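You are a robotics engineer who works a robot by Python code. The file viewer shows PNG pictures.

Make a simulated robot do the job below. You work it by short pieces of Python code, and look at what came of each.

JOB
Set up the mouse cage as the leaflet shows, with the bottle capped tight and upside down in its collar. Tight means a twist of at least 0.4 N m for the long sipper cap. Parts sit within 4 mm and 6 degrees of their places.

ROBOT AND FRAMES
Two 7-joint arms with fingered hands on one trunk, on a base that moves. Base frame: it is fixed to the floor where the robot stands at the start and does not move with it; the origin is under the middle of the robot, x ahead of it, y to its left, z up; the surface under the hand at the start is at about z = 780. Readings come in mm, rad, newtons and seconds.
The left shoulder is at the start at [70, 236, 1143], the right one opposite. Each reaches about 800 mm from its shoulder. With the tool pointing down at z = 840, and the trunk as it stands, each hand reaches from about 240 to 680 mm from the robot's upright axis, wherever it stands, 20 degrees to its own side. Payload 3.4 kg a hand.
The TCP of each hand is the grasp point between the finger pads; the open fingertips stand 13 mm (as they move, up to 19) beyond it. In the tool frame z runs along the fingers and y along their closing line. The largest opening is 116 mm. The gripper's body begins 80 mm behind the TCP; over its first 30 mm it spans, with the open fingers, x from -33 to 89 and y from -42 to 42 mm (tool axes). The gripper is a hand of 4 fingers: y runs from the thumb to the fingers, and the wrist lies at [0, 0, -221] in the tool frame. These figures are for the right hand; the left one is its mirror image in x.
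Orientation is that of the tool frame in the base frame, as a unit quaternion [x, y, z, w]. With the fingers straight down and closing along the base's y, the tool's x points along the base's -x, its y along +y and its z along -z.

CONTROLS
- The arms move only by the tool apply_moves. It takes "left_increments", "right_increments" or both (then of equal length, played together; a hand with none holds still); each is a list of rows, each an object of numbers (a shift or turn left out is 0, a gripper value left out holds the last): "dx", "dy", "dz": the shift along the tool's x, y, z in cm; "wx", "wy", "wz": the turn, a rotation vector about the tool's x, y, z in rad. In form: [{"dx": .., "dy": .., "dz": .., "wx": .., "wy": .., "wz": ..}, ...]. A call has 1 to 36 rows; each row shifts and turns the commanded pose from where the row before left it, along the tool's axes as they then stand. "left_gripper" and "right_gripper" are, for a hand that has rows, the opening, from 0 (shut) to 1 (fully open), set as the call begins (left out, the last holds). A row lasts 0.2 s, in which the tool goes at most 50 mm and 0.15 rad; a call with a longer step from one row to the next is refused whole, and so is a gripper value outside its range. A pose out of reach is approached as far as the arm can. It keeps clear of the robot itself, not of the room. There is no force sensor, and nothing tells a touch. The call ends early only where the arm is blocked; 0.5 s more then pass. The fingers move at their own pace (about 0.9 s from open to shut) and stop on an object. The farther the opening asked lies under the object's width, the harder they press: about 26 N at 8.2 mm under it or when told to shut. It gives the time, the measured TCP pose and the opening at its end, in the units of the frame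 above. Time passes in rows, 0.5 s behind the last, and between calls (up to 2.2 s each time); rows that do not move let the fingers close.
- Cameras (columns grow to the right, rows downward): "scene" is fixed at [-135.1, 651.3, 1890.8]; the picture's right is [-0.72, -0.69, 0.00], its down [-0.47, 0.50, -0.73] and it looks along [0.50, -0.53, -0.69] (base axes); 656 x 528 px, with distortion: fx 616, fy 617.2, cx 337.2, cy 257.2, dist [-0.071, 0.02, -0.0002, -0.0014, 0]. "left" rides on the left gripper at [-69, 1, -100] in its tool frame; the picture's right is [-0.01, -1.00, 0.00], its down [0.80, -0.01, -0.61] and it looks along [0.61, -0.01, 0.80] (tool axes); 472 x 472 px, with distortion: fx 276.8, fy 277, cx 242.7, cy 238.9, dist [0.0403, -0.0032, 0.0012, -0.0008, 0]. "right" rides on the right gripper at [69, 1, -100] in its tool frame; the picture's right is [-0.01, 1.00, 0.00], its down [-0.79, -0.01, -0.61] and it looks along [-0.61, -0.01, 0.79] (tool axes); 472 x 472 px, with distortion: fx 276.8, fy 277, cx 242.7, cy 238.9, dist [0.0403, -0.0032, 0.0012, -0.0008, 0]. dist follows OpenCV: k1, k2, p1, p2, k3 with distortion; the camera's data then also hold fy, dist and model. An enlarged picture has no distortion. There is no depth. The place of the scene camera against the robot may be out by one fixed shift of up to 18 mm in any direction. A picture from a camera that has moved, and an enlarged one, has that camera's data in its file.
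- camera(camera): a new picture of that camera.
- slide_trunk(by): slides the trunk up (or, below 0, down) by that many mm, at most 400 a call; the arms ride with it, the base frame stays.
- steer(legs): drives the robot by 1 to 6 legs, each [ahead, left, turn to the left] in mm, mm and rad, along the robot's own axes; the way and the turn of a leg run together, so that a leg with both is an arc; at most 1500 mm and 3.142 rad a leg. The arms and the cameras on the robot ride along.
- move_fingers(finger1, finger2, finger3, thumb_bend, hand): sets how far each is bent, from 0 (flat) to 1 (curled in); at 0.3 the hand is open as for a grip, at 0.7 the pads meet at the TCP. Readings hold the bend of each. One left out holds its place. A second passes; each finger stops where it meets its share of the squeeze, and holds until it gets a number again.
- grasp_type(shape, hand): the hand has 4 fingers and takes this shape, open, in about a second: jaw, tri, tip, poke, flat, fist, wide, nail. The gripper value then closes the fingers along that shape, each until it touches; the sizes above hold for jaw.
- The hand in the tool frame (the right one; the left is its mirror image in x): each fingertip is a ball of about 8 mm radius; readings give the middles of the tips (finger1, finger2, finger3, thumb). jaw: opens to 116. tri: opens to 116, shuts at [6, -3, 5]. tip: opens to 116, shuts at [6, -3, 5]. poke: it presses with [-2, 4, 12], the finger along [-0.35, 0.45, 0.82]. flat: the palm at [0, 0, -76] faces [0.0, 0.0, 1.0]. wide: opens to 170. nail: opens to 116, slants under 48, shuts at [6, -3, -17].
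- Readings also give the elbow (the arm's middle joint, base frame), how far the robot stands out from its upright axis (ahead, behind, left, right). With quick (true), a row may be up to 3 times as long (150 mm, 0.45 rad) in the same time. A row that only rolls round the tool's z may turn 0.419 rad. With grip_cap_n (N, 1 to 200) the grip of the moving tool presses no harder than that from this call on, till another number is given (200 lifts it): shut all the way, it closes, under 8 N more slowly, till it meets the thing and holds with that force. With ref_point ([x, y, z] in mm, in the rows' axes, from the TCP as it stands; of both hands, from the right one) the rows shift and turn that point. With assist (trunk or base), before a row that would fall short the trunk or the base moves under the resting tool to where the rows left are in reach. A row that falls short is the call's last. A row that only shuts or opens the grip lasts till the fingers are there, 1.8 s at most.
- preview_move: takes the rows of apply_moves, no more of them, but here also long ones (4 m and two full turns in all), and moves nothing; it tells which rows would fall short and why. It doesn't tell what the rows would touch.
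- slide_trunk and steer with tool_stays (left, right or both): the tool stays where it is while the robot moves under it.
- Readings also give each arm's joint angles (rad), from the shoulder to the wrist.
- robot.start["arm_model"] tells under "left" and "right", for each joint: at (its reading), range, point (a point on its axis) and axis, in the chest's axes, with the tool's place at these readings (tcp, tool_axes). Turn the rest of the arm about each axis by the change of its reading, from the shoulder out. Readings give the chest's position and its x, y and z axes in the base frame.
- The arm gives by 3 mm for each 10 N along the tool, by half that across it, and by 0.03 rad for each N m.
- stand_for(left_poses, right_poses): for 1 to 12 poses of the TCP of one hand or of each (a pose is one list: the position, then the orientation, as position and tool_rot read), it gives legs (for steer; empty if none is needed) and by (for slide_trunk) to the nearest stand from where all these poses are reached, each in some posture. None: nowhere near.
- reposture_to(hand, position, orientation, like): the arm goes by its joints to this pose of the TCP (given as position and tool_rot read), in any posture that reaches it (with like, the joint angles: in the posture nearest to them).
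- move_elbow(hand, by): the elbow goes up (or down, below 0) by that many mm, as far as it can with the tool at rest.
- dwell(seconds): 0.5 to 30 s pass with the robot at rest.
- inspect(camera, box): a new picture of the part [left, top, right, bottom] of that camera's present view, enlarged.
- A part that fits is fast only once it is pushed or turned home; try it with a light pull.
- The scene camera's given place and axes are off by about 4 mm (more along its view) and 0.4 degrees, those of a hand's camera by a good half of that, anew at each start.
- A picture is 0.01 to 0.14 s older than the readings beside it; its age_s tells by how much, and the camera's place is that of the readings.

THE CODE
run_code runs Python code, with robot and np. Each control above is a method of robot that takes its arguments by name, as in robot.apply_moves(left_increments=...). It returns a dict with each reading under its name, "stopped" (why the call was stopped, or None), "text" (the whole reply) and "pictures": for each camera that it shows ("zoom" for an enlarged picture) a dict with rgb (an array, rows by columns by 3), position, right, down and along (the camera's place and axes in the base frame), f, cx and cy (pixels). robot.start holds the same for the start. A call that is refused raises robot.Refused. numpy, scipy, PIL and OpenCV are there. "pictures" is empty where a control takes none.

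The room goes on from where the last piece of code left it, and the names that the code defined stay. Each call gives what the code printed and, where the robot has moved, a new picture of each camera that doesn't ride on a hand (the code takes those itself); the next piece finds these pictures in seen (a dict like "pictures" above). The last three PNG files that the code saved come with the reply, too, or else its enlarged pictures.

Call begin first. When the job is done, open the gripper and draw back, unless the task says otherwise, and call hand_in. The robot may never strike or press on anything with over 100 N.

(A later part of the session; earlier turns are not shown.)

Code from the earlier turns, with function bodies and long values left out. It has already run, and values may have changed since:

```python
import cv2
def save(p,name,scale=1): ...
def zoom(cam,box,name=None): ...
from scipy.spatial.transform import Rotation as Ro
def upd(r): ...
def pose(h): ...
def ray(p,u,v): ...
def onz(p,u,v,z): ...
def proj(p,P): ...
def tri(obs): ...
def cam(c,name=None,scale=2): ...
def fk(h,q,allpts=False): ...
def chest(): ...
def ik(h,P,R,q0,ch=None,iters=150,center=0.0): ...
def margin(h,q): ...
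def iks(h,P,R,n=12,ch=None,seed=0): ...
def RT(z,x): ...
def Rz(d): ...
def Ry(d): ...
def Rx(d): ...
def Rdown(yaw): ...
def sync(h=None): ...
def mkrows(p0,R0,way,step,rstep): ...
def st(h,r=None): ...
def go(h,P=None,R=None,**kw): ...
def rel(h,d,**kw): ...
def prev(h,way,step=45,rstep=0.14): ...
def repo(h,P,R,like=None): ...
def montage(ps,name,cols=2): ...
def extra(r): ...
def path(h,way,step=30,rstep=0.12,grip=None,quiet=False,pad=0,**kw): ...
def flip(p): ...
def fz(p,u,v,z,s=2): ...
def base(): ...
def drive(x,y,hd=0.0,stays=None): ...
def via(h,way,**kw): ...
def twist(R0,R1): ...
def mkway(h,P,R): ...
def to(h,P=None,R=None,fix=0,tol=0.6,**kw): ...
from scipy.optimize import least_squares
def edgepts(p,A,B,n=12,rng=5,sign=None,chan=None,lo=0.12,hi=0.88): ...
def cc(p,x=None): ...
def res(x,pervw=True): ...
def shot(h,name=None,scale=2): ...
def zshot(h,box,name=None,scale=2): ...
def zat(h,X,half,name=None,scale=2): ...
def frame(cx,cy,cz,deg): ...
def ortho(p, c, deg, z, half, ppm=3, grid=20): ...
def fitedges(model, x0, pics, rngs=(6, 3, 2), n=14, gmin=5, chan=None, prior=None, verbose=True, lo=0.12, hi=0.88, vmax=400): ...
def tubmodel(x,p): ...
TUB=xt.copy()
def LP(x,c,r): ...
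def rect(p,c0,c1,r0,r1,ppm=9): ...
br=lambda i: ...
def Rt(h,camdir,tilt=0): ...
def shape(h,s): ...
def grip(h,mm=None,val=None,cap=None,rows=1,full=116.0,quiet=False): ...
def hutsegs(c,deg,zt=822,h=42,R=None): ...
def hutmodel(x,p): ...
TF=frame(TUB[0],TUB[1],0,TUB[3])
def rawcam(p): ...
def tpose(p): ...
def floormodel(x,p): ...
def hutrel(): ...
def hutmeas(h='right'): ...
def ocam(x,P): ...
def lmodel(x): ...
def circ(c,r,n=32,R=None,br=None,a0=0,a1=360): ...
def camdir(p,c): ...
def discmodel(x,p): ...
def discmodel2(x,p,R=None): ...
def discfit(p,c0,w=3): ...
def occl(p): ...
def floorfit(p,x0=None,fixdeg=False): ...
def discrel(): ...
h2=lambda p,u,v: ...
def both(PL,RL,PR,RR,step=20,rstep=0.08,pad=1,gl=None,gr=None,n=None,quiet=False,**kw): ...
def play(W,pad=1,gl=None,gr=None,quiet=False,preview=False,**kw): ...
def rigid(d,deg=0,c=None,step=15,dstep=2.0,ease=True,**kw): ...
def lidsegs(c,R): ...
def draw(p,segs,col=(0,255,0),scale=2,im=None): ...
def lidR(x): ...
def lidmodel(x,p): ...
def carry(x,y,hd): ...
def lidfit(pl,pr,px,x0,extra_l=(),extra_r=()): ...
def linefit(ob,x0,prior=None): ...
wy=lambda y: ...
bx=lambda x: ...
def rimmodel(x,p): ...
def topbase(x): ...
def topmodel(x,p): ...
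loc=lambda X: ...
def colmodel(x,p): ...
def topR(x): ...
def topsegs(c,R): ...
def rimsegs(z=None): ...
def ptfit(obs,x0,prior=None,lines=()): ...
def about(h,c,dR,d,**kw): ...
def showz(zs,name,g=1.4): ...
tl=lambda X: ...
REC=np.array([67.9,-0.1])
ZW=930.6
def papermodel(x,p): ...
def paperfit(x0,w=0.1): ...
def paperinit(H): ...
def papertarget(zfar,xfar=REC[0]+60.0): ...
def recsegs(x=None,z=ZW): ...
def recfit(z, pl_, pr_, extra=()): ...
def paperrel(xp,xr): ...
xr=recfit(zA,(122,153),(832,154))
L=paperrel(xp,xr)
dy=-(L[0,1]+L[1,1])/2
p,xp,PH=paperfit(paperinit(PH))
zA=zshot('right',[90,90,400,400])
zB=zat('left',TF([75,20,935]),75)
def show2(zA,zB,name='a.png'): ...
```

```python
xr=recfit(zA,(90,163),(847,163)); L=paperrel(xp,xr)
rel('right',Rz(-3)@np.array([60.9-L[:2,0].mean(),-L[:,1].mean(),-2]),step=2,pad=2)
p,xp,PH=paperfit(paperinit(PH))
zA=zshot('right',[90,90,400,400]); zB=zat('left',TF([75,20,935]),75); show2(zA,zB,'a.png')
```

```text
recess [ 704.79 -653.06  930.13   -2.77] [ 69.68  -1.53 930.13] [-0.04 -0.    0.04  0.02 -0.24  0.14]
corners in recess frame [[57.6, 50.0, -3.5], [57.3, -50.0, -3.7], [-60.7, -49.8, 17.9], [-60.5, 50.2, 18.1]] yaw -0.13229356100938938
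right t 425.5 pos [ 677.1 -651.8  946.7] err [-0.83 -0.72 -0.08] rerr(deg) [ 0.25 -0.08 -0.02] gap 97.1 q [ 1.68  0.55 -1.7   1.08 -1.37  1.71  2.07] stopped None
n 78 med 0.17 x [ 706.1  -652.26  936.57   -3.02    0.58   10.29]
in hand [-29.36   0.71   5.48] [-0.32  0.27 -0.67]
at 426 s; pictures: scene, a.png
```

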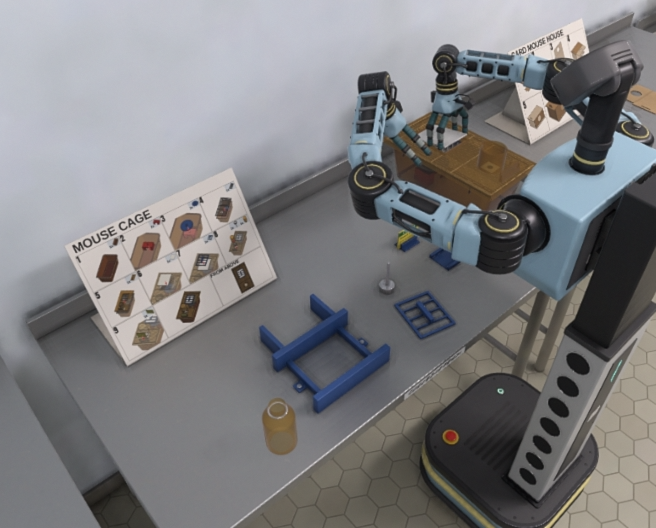

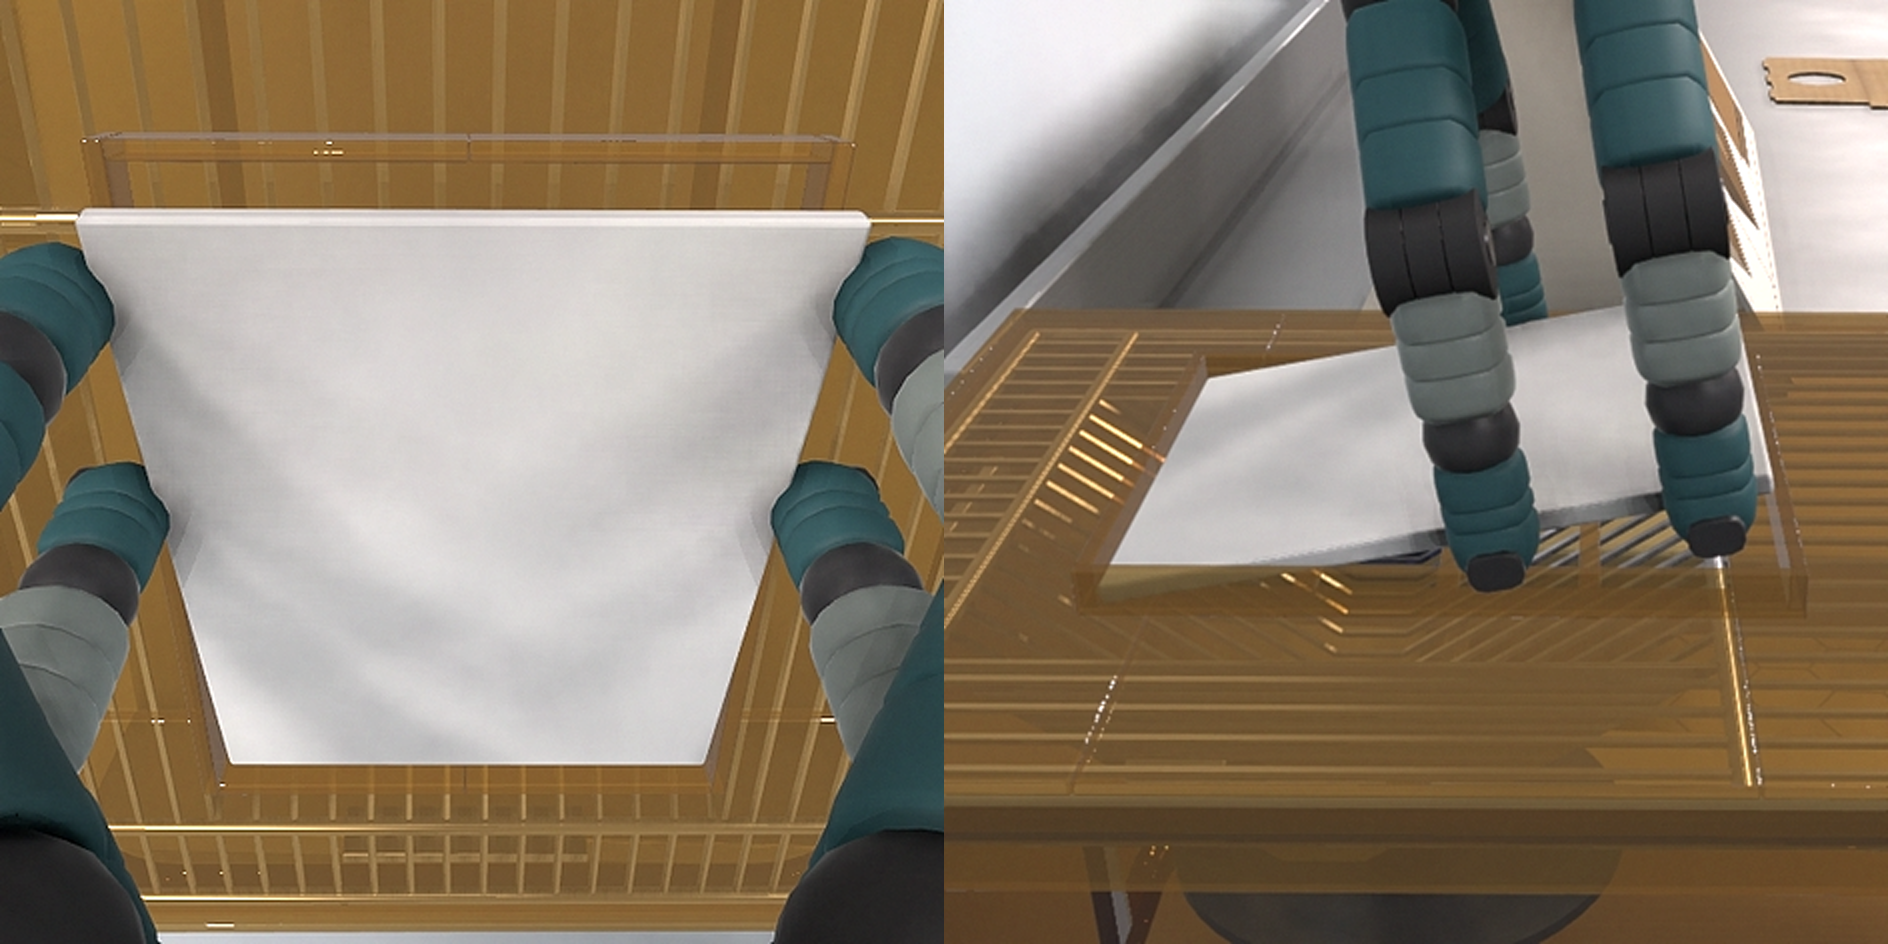

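```python
grip('right',112,rows=3)
rel('right',[0,0,60],step=12,pad=2)
zA=zat('right',TF([68,0,925]),125); zB=zat('left',TF([75,20,935]),75); show2(zA,zB,'a.png')
```

```text
right gap 112.3 bend [0.31, 0.32, 0.31, 0.31] tips [[19.5, 64.7, 5.9], [-19.0, 64.0, 5.5], [-19.1, -63.8, 5.0], [18.7, -63.4, 4.7]] pos [677.6, -652.0, 946.5] {} None
right t 428.5 pos [ 677.8 -651.9 1006.2] err [-0.13 -0.82 -0.58] rerr(deg) [ 0.37 -0.19 -0.03] gap 112.3 q [ 1.77  0.52 -1.66  1.03 -1.34  1.82  2.06] stopped None
at 428 s; pictures: scene, a.png
```

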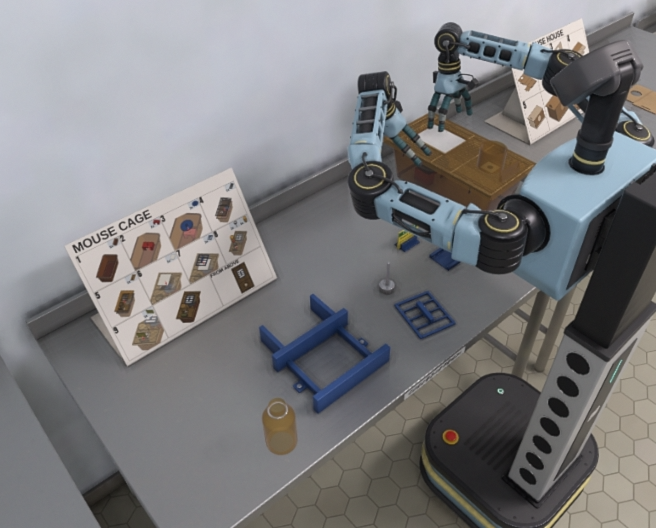

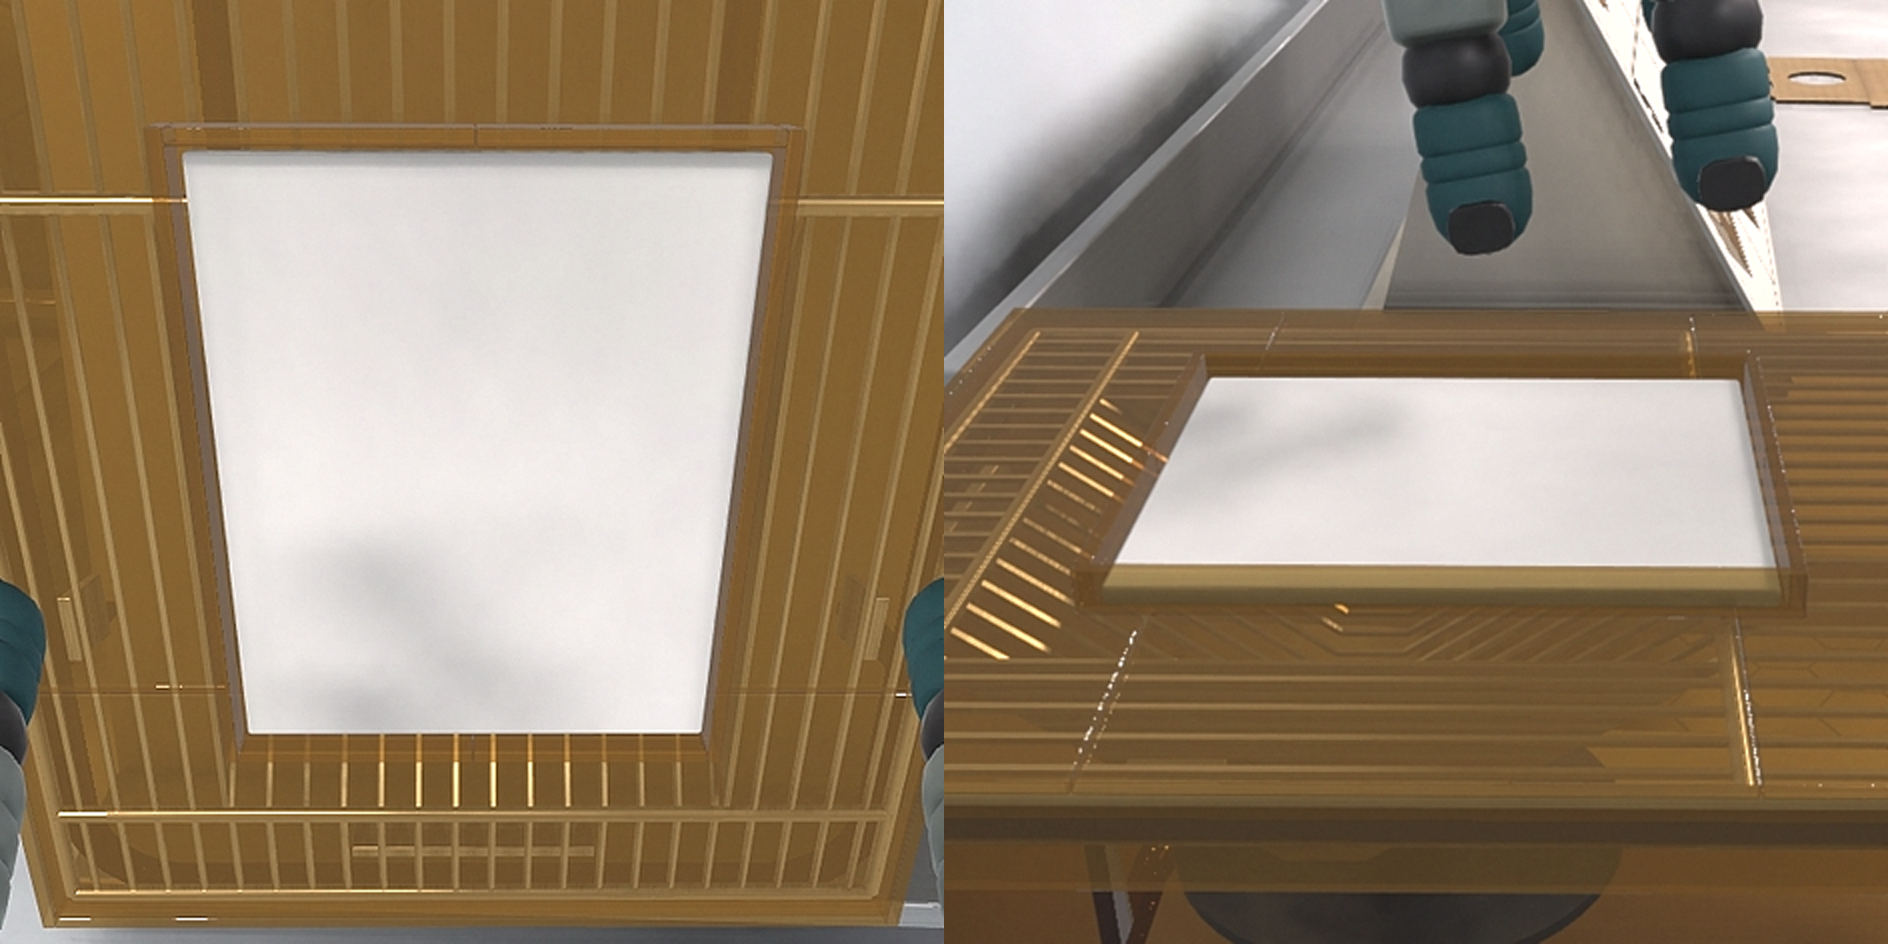

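```python
via('left',[([600,-250,1050],Rt('left',60,0)),([500,-60,1060],Rt('left',20,0))],step=45,rstep=0.14)
to('right',[560,-620,1080],Rt('right',177),step=40,grip=1.0)
drive(10,-20,base()[2])
FR=np.array([388,-198,790.])
to('right',[385,-225,900],Rt('right',250,-10),step=40,pad=2)
G1=shot('right'); G1z=zat('right',FR,125)
to('right',[370,-200,900],Rt('right',165,0),step=40,pad=2)
G2=shot('right'); G2z=zat('right',FR,125)
showz([G1z,G2z],'a.png',1.5)
```

```text
left t 431.6 pos [ 500.1  -58.3 1057.2] err [ 0.1  1.7 -2.8] rerr(deg) [-0.   -0.    0.39] gap 170.0 q [ 1.77  1.55 -1.28  2.18 -1.27  1.96 -0.45] stopped None
right t 433.4 pos [ 558.8 -620.1 1078. ] err [-1.2 -0.1 -2. ] rerr(deg) [-0.34  0.12  0.14] gap 116.2 q [ 1.99  0.88 -1.58  1.81 -1.23  1.81  2.52] stopped None
base [  8.   -14.    -0.07] stopped None {} out [488.0, 263.0, 575.0, 492.0]
left [ 366.8  315.4 1056.5]
right [ 430.8 -245.6 1078.6]
right t 439.9 pos [ 384.6 -225.3  900. ] err [-0.4 -0.3  0. ] rerr(deg) [ 0.16  0.18 -0.08] gap 116.2 q [ 1.59  1.15 -1.69  2.21 -1.58  1.32  1.34] stopped None
right t 443.4 pos [ 370.8 -200.5  899.2] err [ 0.8 -0.5 -0.8] rerr(deg) [-0.13 -0.1   0.07] gap 116.2 q [ 1.31  0.93 -1.36  2.2  -1.7   1.66  3.01] stopped None
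at 443 s; pictures: scene, a.png
```

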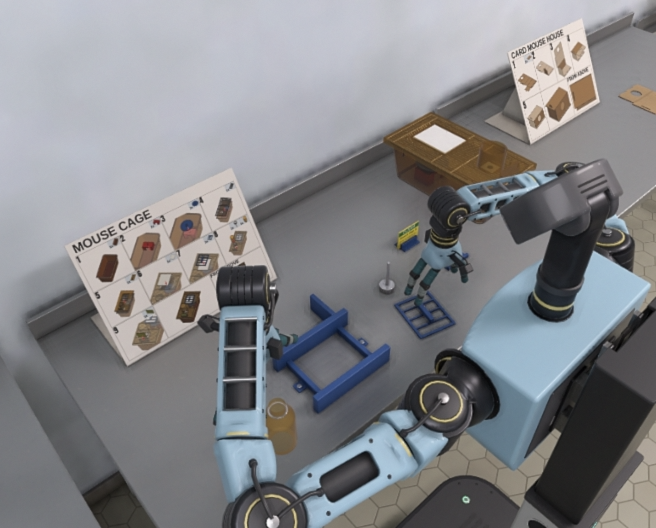

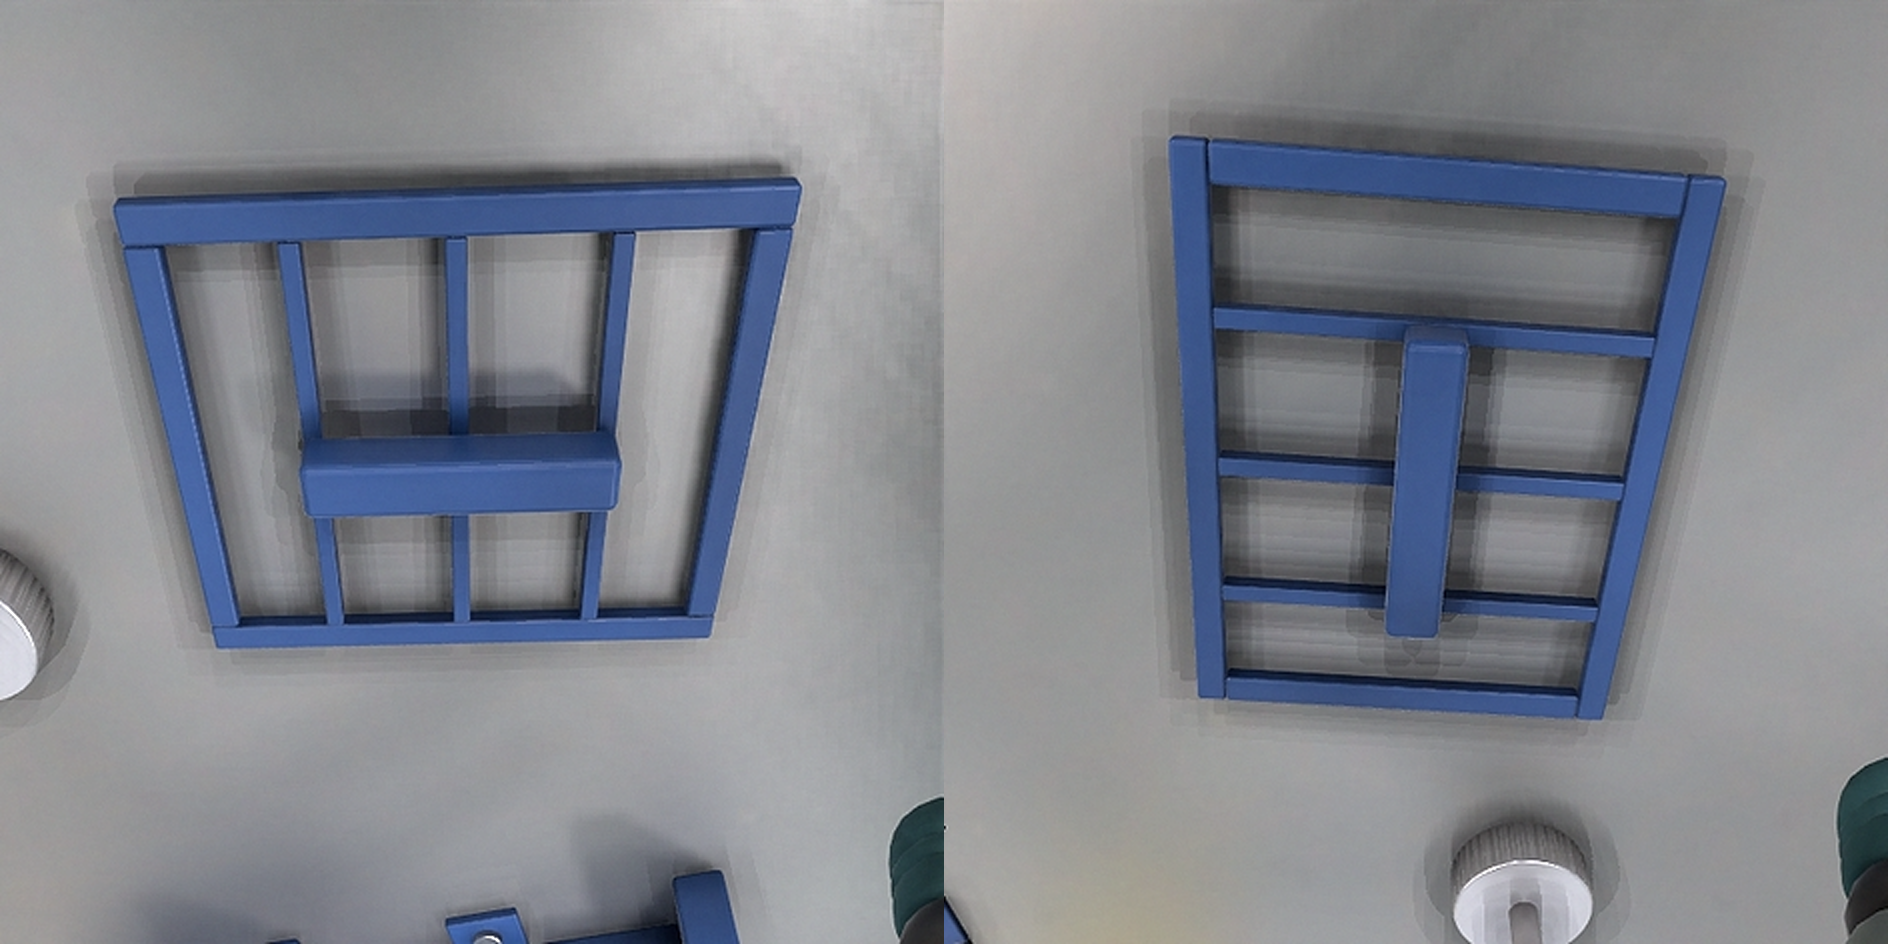

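```python
FC={}
for k,(a,b) in {'+-':((114,207),(254,697)),'--':((802,187),(226,139)),'-+':((710,636),(783,181)),'++':((215,648),(659,719)),
  'h+-':((301,470),(442,636)),'h--':((621,459),(459,345)),'h-+':((615,509),(524,348)),'h++':((305,517),(494,638))}.items():
    FC[k],e=tri([h2(G1z,*a),h2(G2z,*b)]); print(k,FC[k],e)
c=np.mean([FC[k] for k in ('+-','--','-+','++')],0); d=FC['+-']-FC['--']+FC['++']-FC['-+']; fdeg=np.degrees(np.arctan2(d[1],d[0])); print(c,fdeg)
for k in FC: print(k,(FC[k]-c)@Rz(fdeg))
FRC=c.copy()
```

```text
+- [ 431.41 -264.3   785.94] [1.1, 1.1]
-- [ 319.51 -225.62  786.06] [1.1, 1.1]
-+ [ 351.62 -132.13  785.38] [1.4, 1.4]
++ [ 464.84 -170.36  784.35] [1.0, 1.0]
h+- [ 419.17 -213.61  798.84] [1.2, 1.2]
h-- [ 360.21 -194.29  799.43] [1.2, 1.2]
h-+ [ 364.07 -183.02  798.25] [1.3, 1.3]
h++ [ 423.61 -202.93  797.26] [1.2, 1.2]
[ 391.85 -198.1   785.43] -18.86101511934062
+- [ 58.84 -49.85   0.5 ]
-- [-59.56 -49.43   0.63]
-+ [-59.39  49.43  -0.05]
++ [60.11 49.85 -1.08]
h+- [30.87 -5.84 13.41]
h-- [-31.17  -6.62  14.  ]
h-+ [-31.16   5.3   12.82]
h++ [31.62  5.7  11.83]
at 443 s; pictures: none, as the robot has not moved
```

```python
def framemodel(x,p):
    R=topR(x); c=np.array(x[:3]); o=(p['position']-c)@R; L=lambda a,b,z=0:c+R@np.array([a,b,z*1.]); E=[]
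    for s in (1,-1):
        z=-5 if o[0]*s>59.8 else 0
        E.append((L(s*59.8,-48,z),L(s*59.8,48,z),L(0,0,z)))
        z=-5 if o[1]*s>49.8 else 0
        E.append((L(25,s*49.8,z),L(60,s*49.8,z),L(40,0,z))); E.append((L(-25,s*49.8,z),L(-60,s*49.8,z),L(-40,0,z)))
    return E
def framefit(x0,w=3,rngs=(5,3,2)):
    p=shot('right'); xp,_=fitedges(framemodel,x0,[p],prior=lambda x:[x[4]*w,x[5]*w],rngs=rngs,chan=[-1,0,1],gmin=3); tp,tR=tpose(p)
    H=(tR.T@(xp[:3]-tp),tR.T@topR(xp)); print('in hand',H[0],np.degrees(Ro.from_matrix(Rdown(0)@H[1]).as_rotvec())); return p,xp,H
Rg=Rt('right',fdeg)
via('right',[([380,-200,900],Rt('right',260)),([*FRC[:2],880],Rg)],step=40,rstep=0.14,grip=45/116)
to('right',[*FRC[:2],830],Rg,step=20,pad=2)
p,xf,FH=framefit([*FRC,fdeg,0,0]); tp,tR=tpose(p); i1=draw(p,framemodel(xf,p))
d=xf[:3]+[0,0,12.5]-tp; print(d)
rel('right',d,step=8,pad=2)
p,xf,FH=framefit([*FRC,fdeg,0,0]); montage([i1,draw(p,framemodel(xf,p))],'a.png')
```

```text
right t 448.5 pos [ 391.4 -198.6  880.1] err [-0.45 -0.5   0.1 ] rerr(deg) [-0.21  0.15  0.11] gap 44.9 q [ 1.38  0.89 -1.48  2.11 -1.7   1.58 -0.1 ] stopped None
right t 449.5 pos [ 392.8 -197.6  830.2] err [0.95 0.5  0.2 ] rerr(deg) [ 0.21 -0.15 -0.03] gap 44.9 q [ 1.29  0.88 -1.54  2.07 -1.82  1.49 -0.11] stopped None
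n 71 med 0.06 x [ 390.37 -200.21  784.62  -19.01   -0.03   -0.21]
in hand [-1.6   2.22 46.45] [-0.06 -0.26 -0.18]
[ -2.24  -1.51 -33.95]
right t 451.1 pos [ 390.5 -198.1  797.4] err [0.89 1.51 1.35] rerr(deg) [ 0.21 -0.15  0.11] gap 44.9 q [ 1.23  0.87 -1.58  2.04 -1.9   1.42 -0.12] stopped None
n 60 med 0.04 x [ 390.79 -198.23  784.46  -19.13   -0.05   -0.21]
in hand [ 0.08  0.65 11.97] [-0.23 -0.23 -0.19]
at 451 s; pictures: scene, a.png
```

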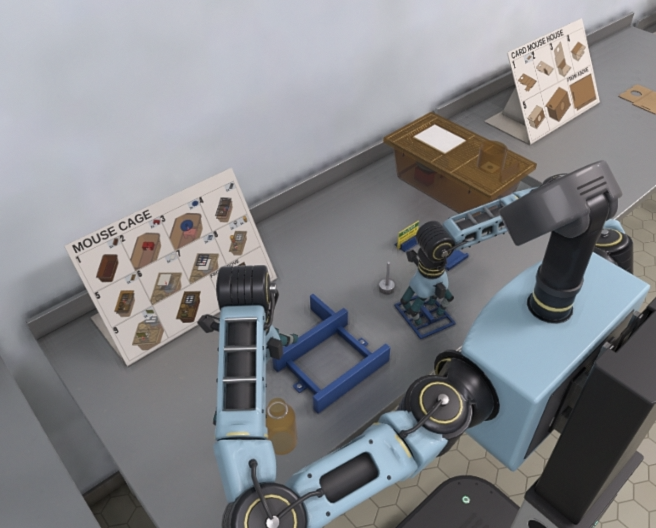

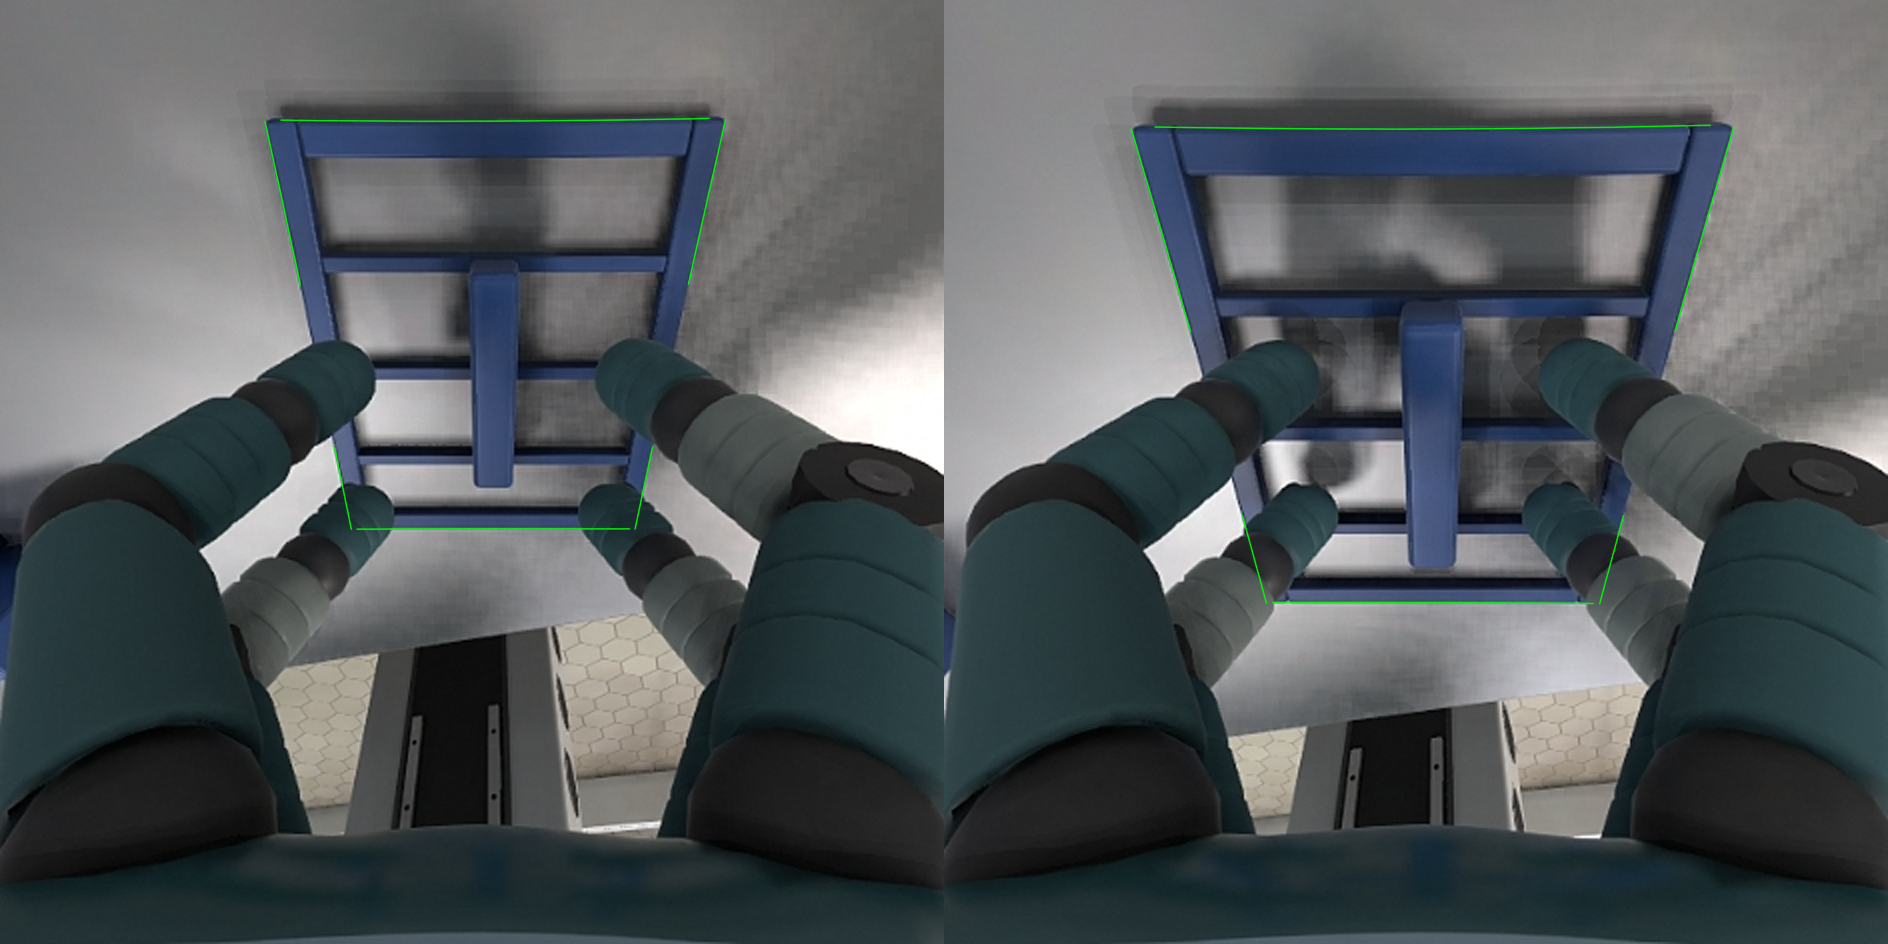

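```python
grip('right',val=0,cap=15)
p,xf,FH=framefit(xf,w=0.3)
rel('right',[0,0,30],step=8,pad=1)
p,xf,FH=framefit(paperinit(FH),w=0.3); i1=draw(p,framemodel(xf,p))
rel('right',[30,-20,205],step=30)
drive(145,-385,base()[2])
Rh=Rz(TUB[3])@FH[1].T
def frametarget(z): return TF([REC[0]+0.5,REC[1],z])-Rh@FH[0]
to('right',[*frametarget(990)[:2],1030],Rh,step=30)
to('right',frametarget(955),Rh,step=15,pad=2)
p,xf,FH=framefit(paperinit(FH),w=0.3)
montage([i1,draw(p,recsegs(),col=(255,0,0),im=draw(p,framemodel(xf,p)))],'a.png')
```

```text
right gap 10.4 bend [0.68, 0.68, 0.68, 0.66] tips [[20.0, 11.2, 4.0], [-18.6, 10.3, 3.5], [-18.6, -10.6, 3.8], [19.1, -11.9, 2.9]] pos [390.6, -198.3, 797.1] {} None
n 67 med 0.07 x [ 391.04 -197.57  785.42  -18.56    0.23   -0.76]
in hand [-0.17 -0.27 10.63] [ 0.22 -0.66  0.39]
right t 454.7 pos [ 390.  -199.   827.1] err [0.39 0.61 1.05] rerr(deg) [ 0.21 -0.15 -0.03] gap 10.5 q [ 1.27  0.89 -1.54  2.08 -1.83  1.48 -0.11] stopped None
n 68 med 0.04 x [ 390.37 -198.17  816.17  -18.46    0.5    -0.78]
in hand [-0.01 -0.27 10.62] [ 0.47 -0.56  0.48]
right t 456.7 pos [ 421.  -219.2 1030.8] err [ 1.39  0.41 -0.25] rerr(deg) [ 0.21 -0.15 -0.03] gap 10.4 q [ 1.68  0.86 -1.34  1.93 -1.38  1.83 -0.21] stopped None
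base [ 142.   -382.2    -0.07] stopped None {} out [521.0, 263.0, 574.0, 493.0]
left [ 501.4  -51.4 1057.4]
right [ 555.6 -585.2 1033.3]
right t 461.6 pos [ 703.5 -652.8 1028.3] err [-0.19 -1.05 -1.7 ] rerr(deg) [ 0.13  0.34 -0.14] gap 10.6 q [ 1.69  0.57 -1.4   1.11 -1.58  1.84 -1.02] stopped None
right t 463.0 pos [ 705.4 -651.1  967.1] err [1.71 0.65 1.48] rerr(deg) [ 0.11 -0.23 -0.26] gap 10.6 q [ 1.58  0.61 -1.43  1.19 -1.62  1.72 -1.  ] stopped None
n 68 med 0.05 x [ 706.93 -650.83  956.14   -3.31   -0.02    0.14]
in hand [ 0.82 -0.43 10.35] [ 0.37 -0.19  0.41]
at 463 s; pictures: scene, a.png
```

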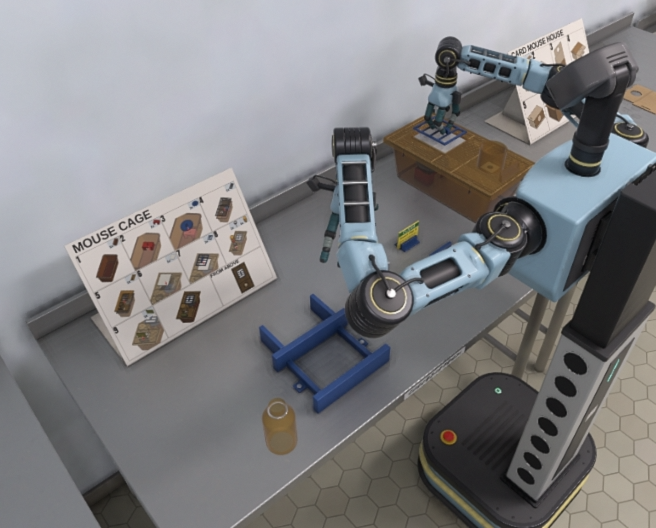

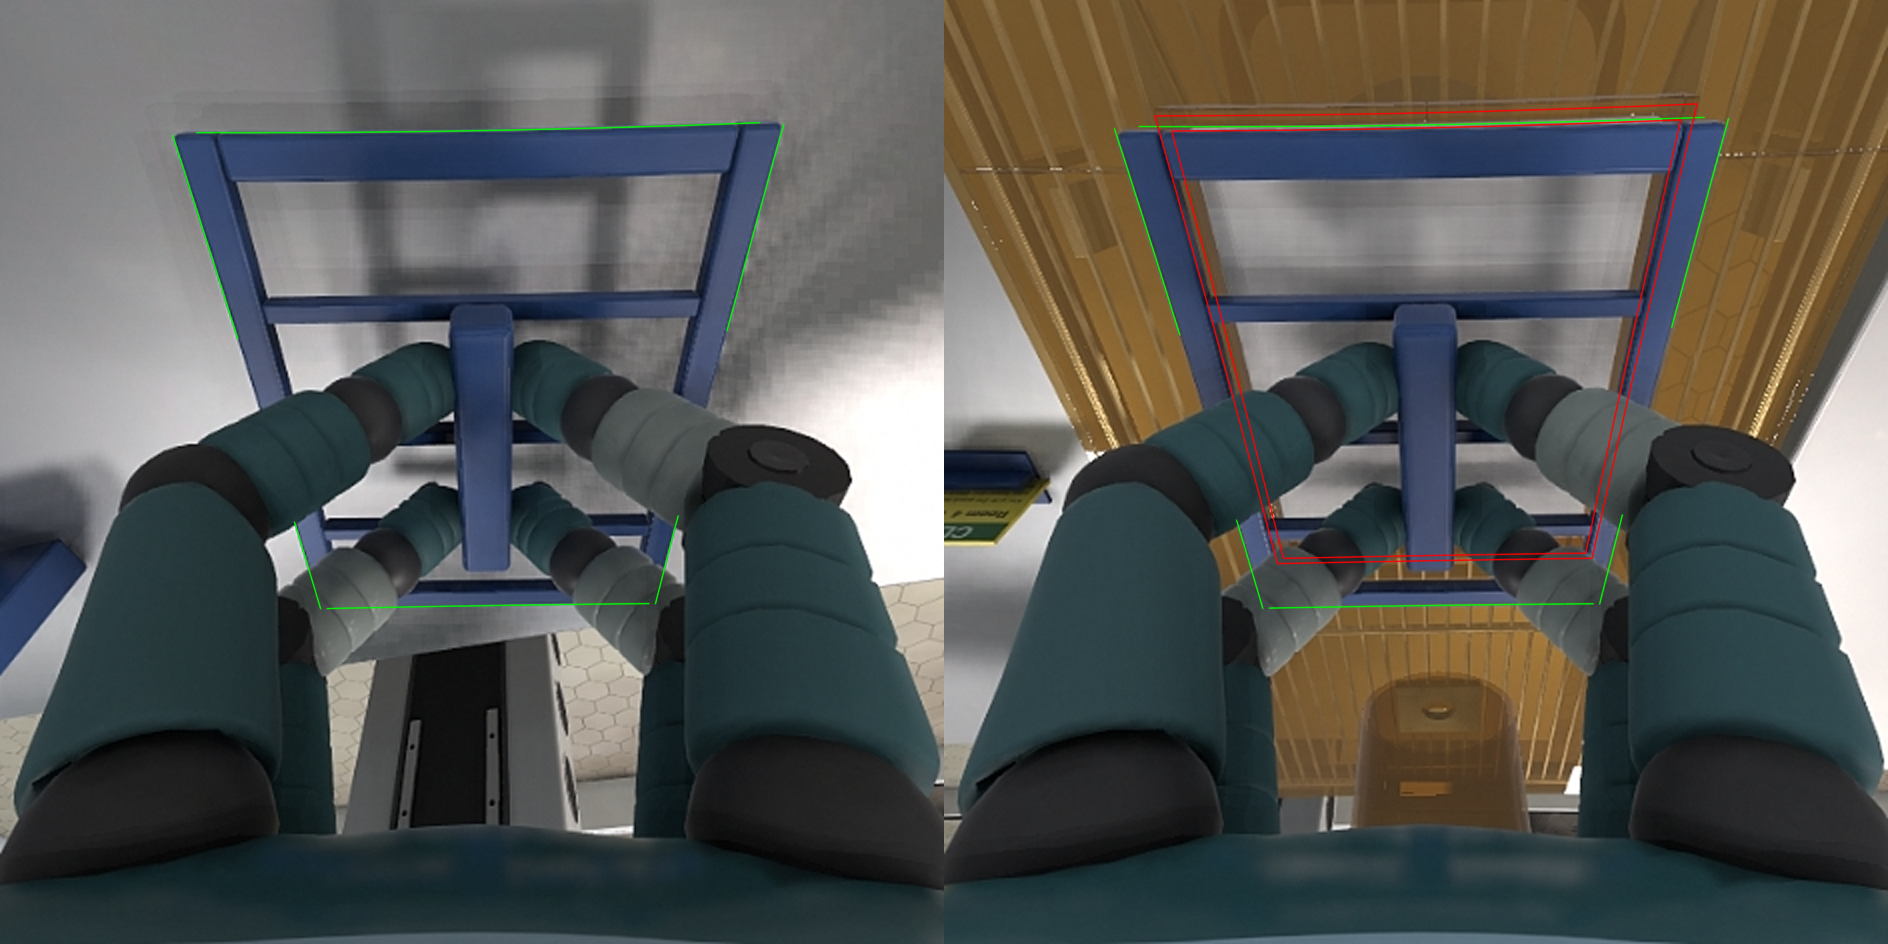

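```python
FH=(np.array([-0.01,-0.27,10.62]),Rdown(0).T@Ro.from_rotvec(np.radians([0.47,-0.56,0.48])).as_matrix())
to('left',[690,-430,1010],Rt('left',87,-25),step=45,rstep=0.14,pad=0,quiet=True)
rel('right',[-1,0,-17],step=5,pad=2)
zA=zshot('right',[70,20,410,360]); zB=zat('left',TF([68,20,935]),75); show2(zA,zB)
```

```text
right t 468.0 pos [ 705.2 -653.2  948.1] err [ 2.51 -1.45 -0.52] rerr(deg) [ 0.22 -0.24 -0.14] gap 10.5 q [ 1.55  0.62 -1.43  1.22 -1.64  1.69 -0.99] stopped None
at 468 s; pictures: scene, a.png
```

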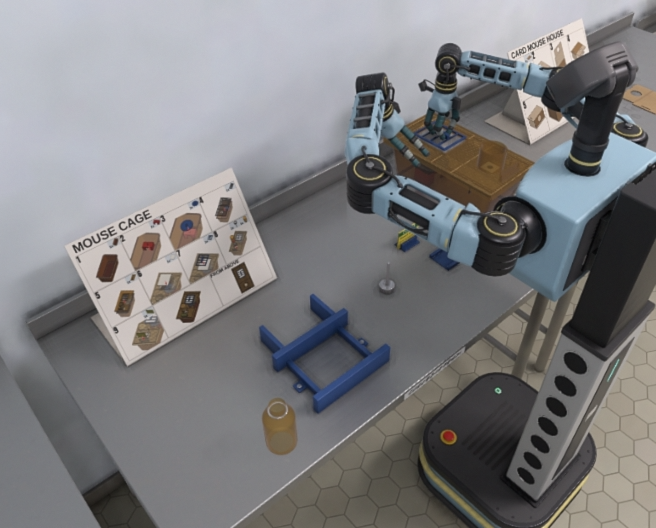

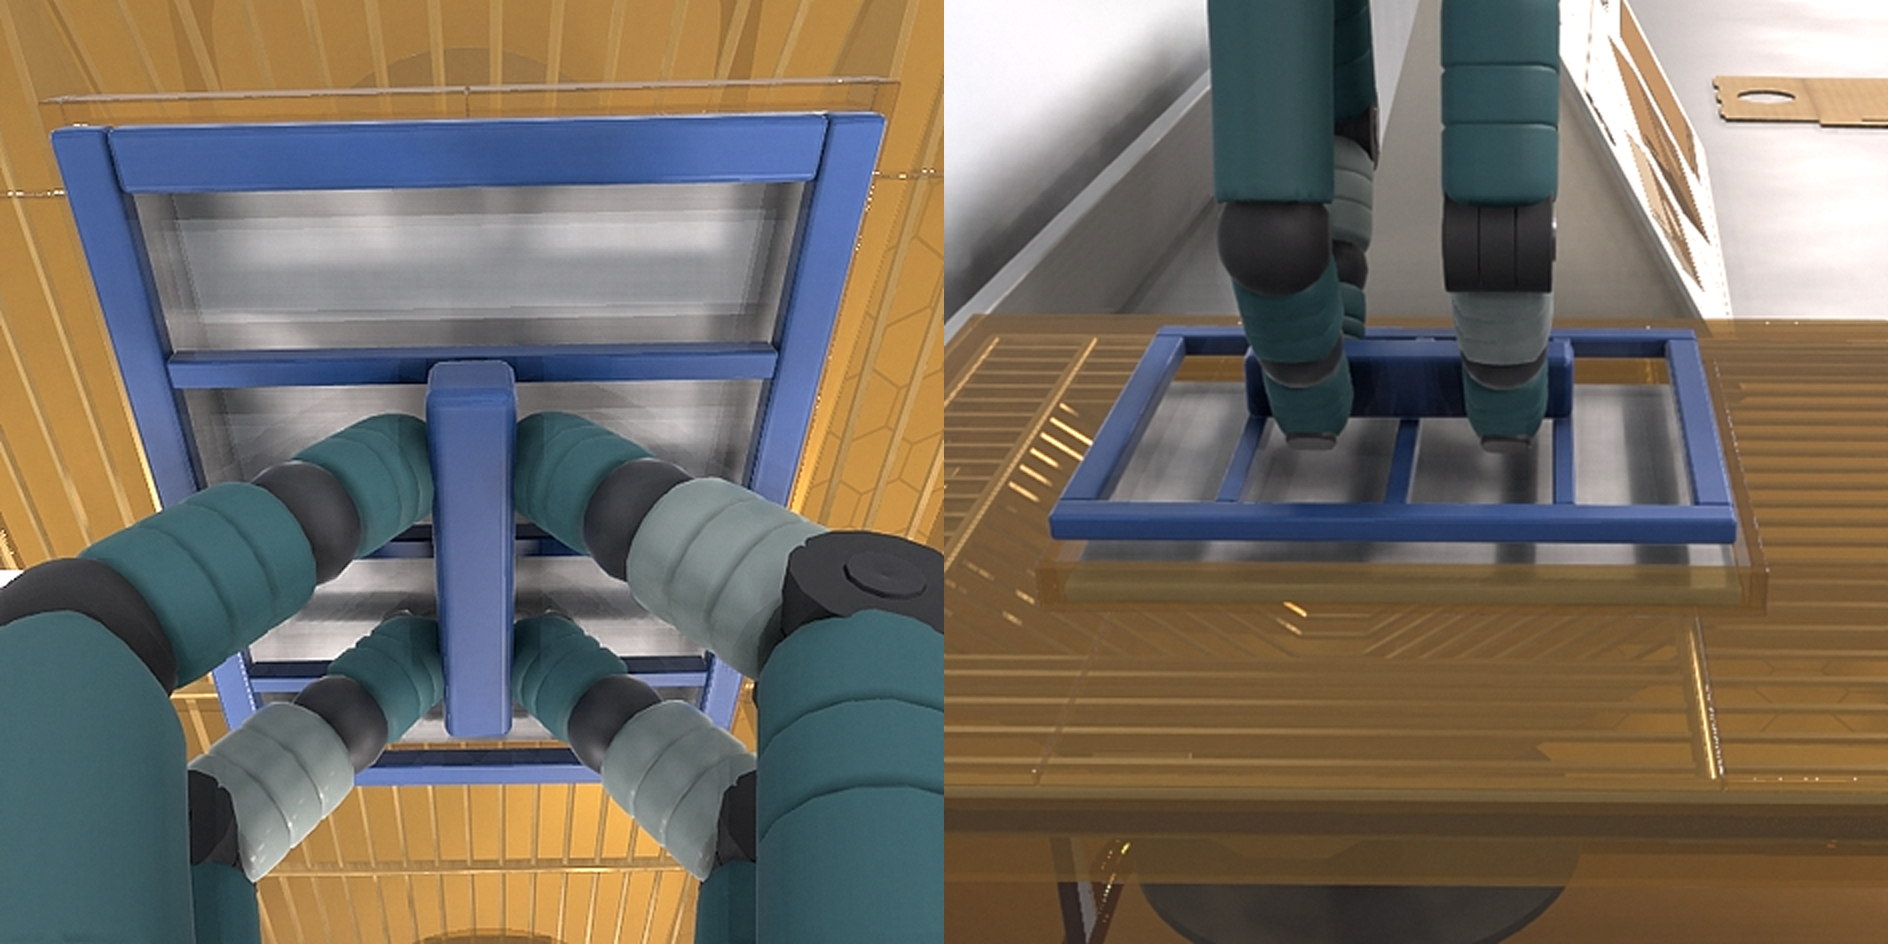

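```python
def seg2(z,a,b,ma,mb,z0,deg0):
    def rs(x):
        F=frame(*x); return list(proj(z,F(ma))[0]-(np.array(a)/2-0.25))+list(proj(z,F(mb))[0]-(np.array(b)/2-0.25))+[(x[2]-z0)*0.3,(x[3]-deg0)*0.1]
    s=least_squares(rs,[*TF([*REC,z0]),deg0]); return s.x
def relxy(a,b): return np.r_[(a[:3]-b[:3])@Rz(b[3]),a[3]-b[3]]
xr=seg2(zA,(38,103),(900,80),[63.7,53.7,0],[63.7,-53.7,0],ZW,-3); xf=seg2(zA,(51,131),(885,116),[59.8,49.8,0],[59.8,-49.8,0],938,-3); print(xr,xf,relxy(xf,xr))
fl=lambda x,y:(943-(x-944),943-y)
A=[onz(zB,*(np.array(fl(*q))/2),zz) for q,zz in (((1037,571),ZW),((1769,575),ZW),((1050,516),938.3),((1735,520),938.3))]; print([tl(a) for a in A])
```

```text
[ 704.03 -652.65  930.82   -2.82] [ 705.26 -652.3   937.94   -3.22] [ 1.22  0.41  7.12 -0.4 ]
[array([131.6 ,  54.52, 930.6 ]), array([  5.22,  53.76, 930.6 ]), array([129.9 ,  48.56, 938.3 ]), array([ 10.98,  47.99, 938.3 ])]
at 468 s; pictures: none, as the robot has not moved
```

```python
about('right',xf[:3],Rz(0.35),Rz(-3)@np.array([-1.6,-0.4,0]),step=3,pad=1)
rel('right',[0,0,-4.5],step=1.5,pad=1)
zA=zshot('right',[70,20,410,360]); zB=zat('left',TF([68,20,935]),75); show2(zA,zB)
```

```text
right t 468.7 pos [ 703.  -651.9  949.7] err [1.93 0.19 1.08] rerr(deg) [-0.13 -0.68  0.09] gap 10.5 q [ 1.55  0.64 -1.43  1.24 -1.64  1.69 -0.98] stopped None
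right t 469.9 pos [ 701.8 -652.8  944.8] err [ 0.73 -0.71  0.68] rerr(deg) [-0.13 -0.57 -0.03] gap 10.5 q [ 1.54  0.64 -1.43  1.24 -1.64  1.69 -0.99] stopped None
at 470 s; pictures: scene, a.png
```

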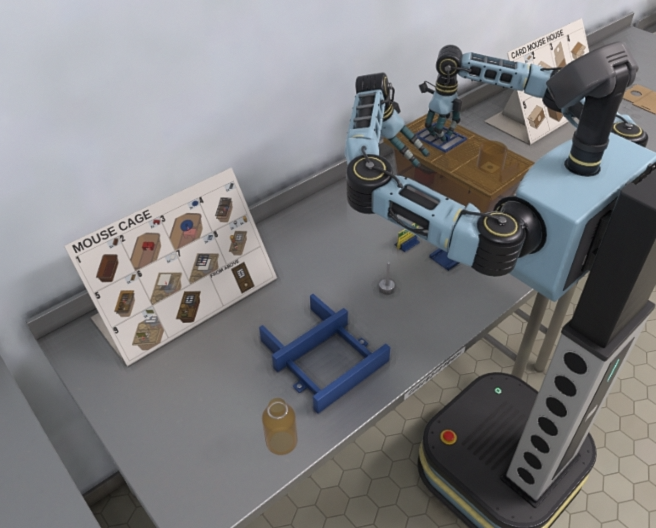

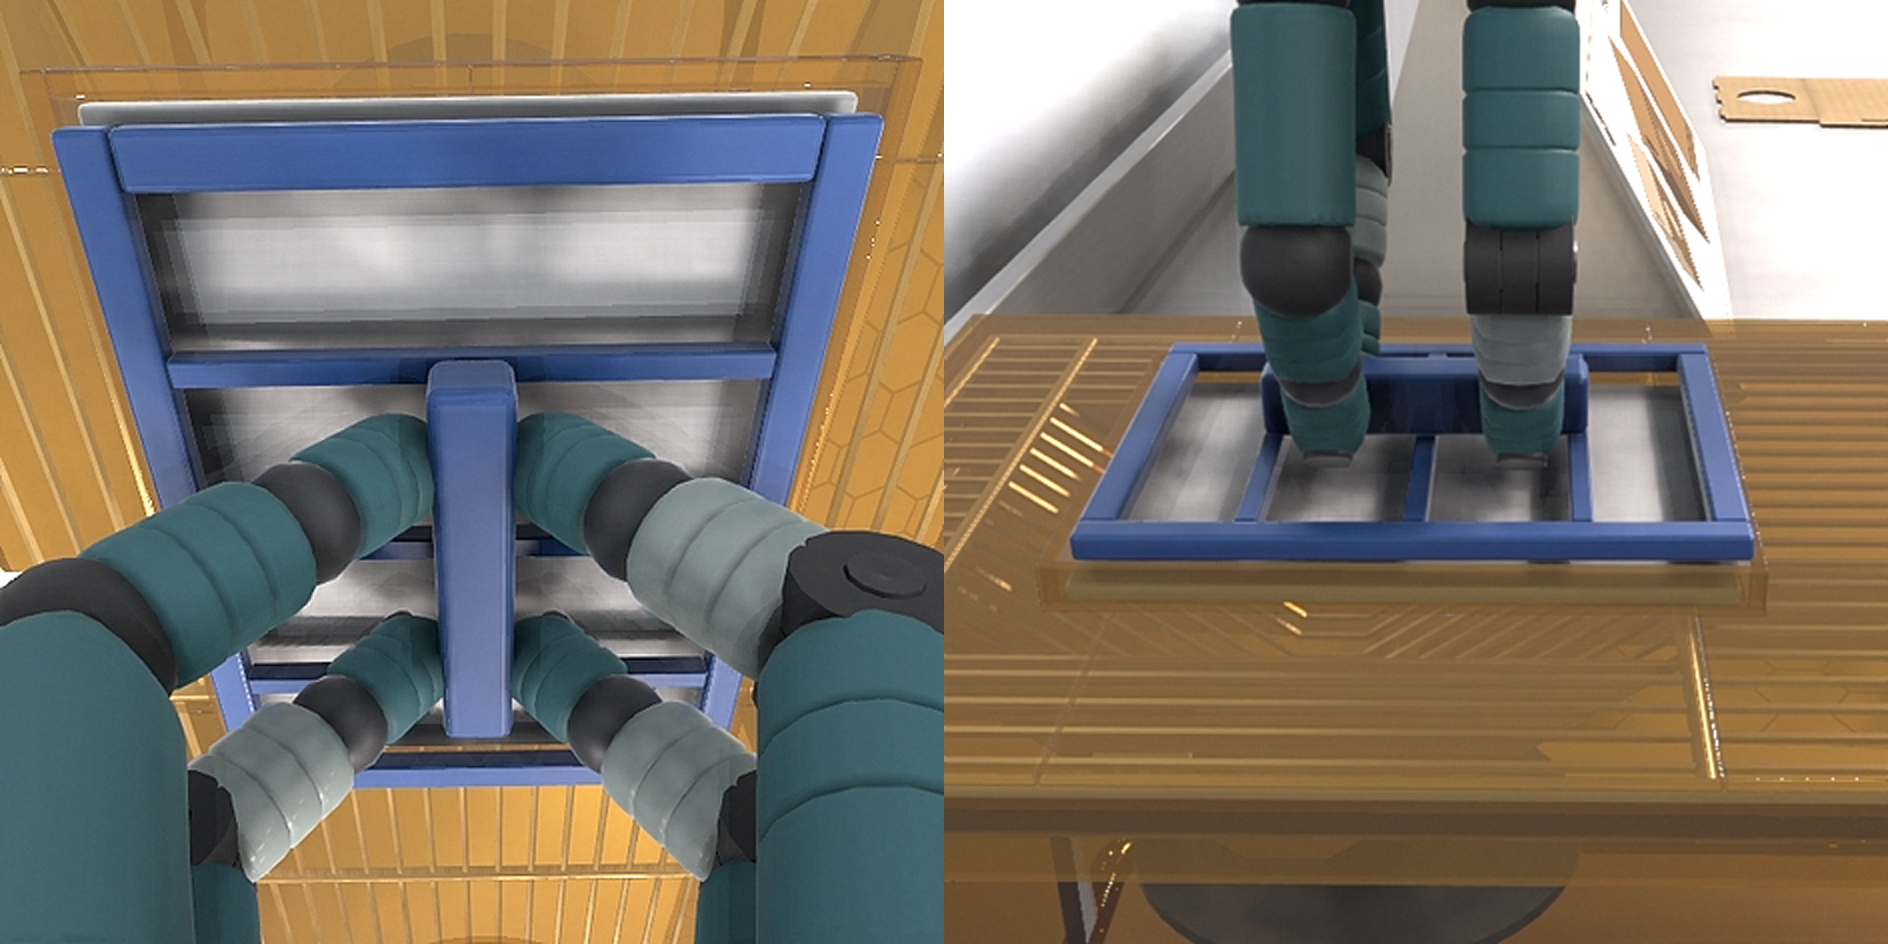

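```python
xr=seg2(zA,(19,75),(923,59),[63.7,53.7,0],[63.7,-53.7,0],ZW,-3); xf=seg2(zA,(51,131),(885,116),[59.8,49.8,0],[59.8,-49.8,0],934,-3); d=relxy(xf,xr); print(xr,xf,d)
rel('right',Rz(-3)@np.array([-d[0],-d[1],0]),step=1.0,pad=2)
zA=zshot('right',[70,20,410,360]); zB=zat('left',TF([68,20,935]),75); show2(zA,zB)
```

```text
[ 704.51 -652.34  930.2    -2.84] [ 703.04 -651.83  933.7    -2.81] [-1.49  0.43  3.49  0.02]
right t 470.7 pos [ 703.2 -653.3  945.2] err [ 0.66 -0.7   1.08] rerr(deg) [-0.13 -0.68  0.09] gap 10.5 q [ 1.54  0.64 -1.43  1.24 -1.65  1.68 -0.99] stopped None
at 471 s; pictures: scene, a.png
```

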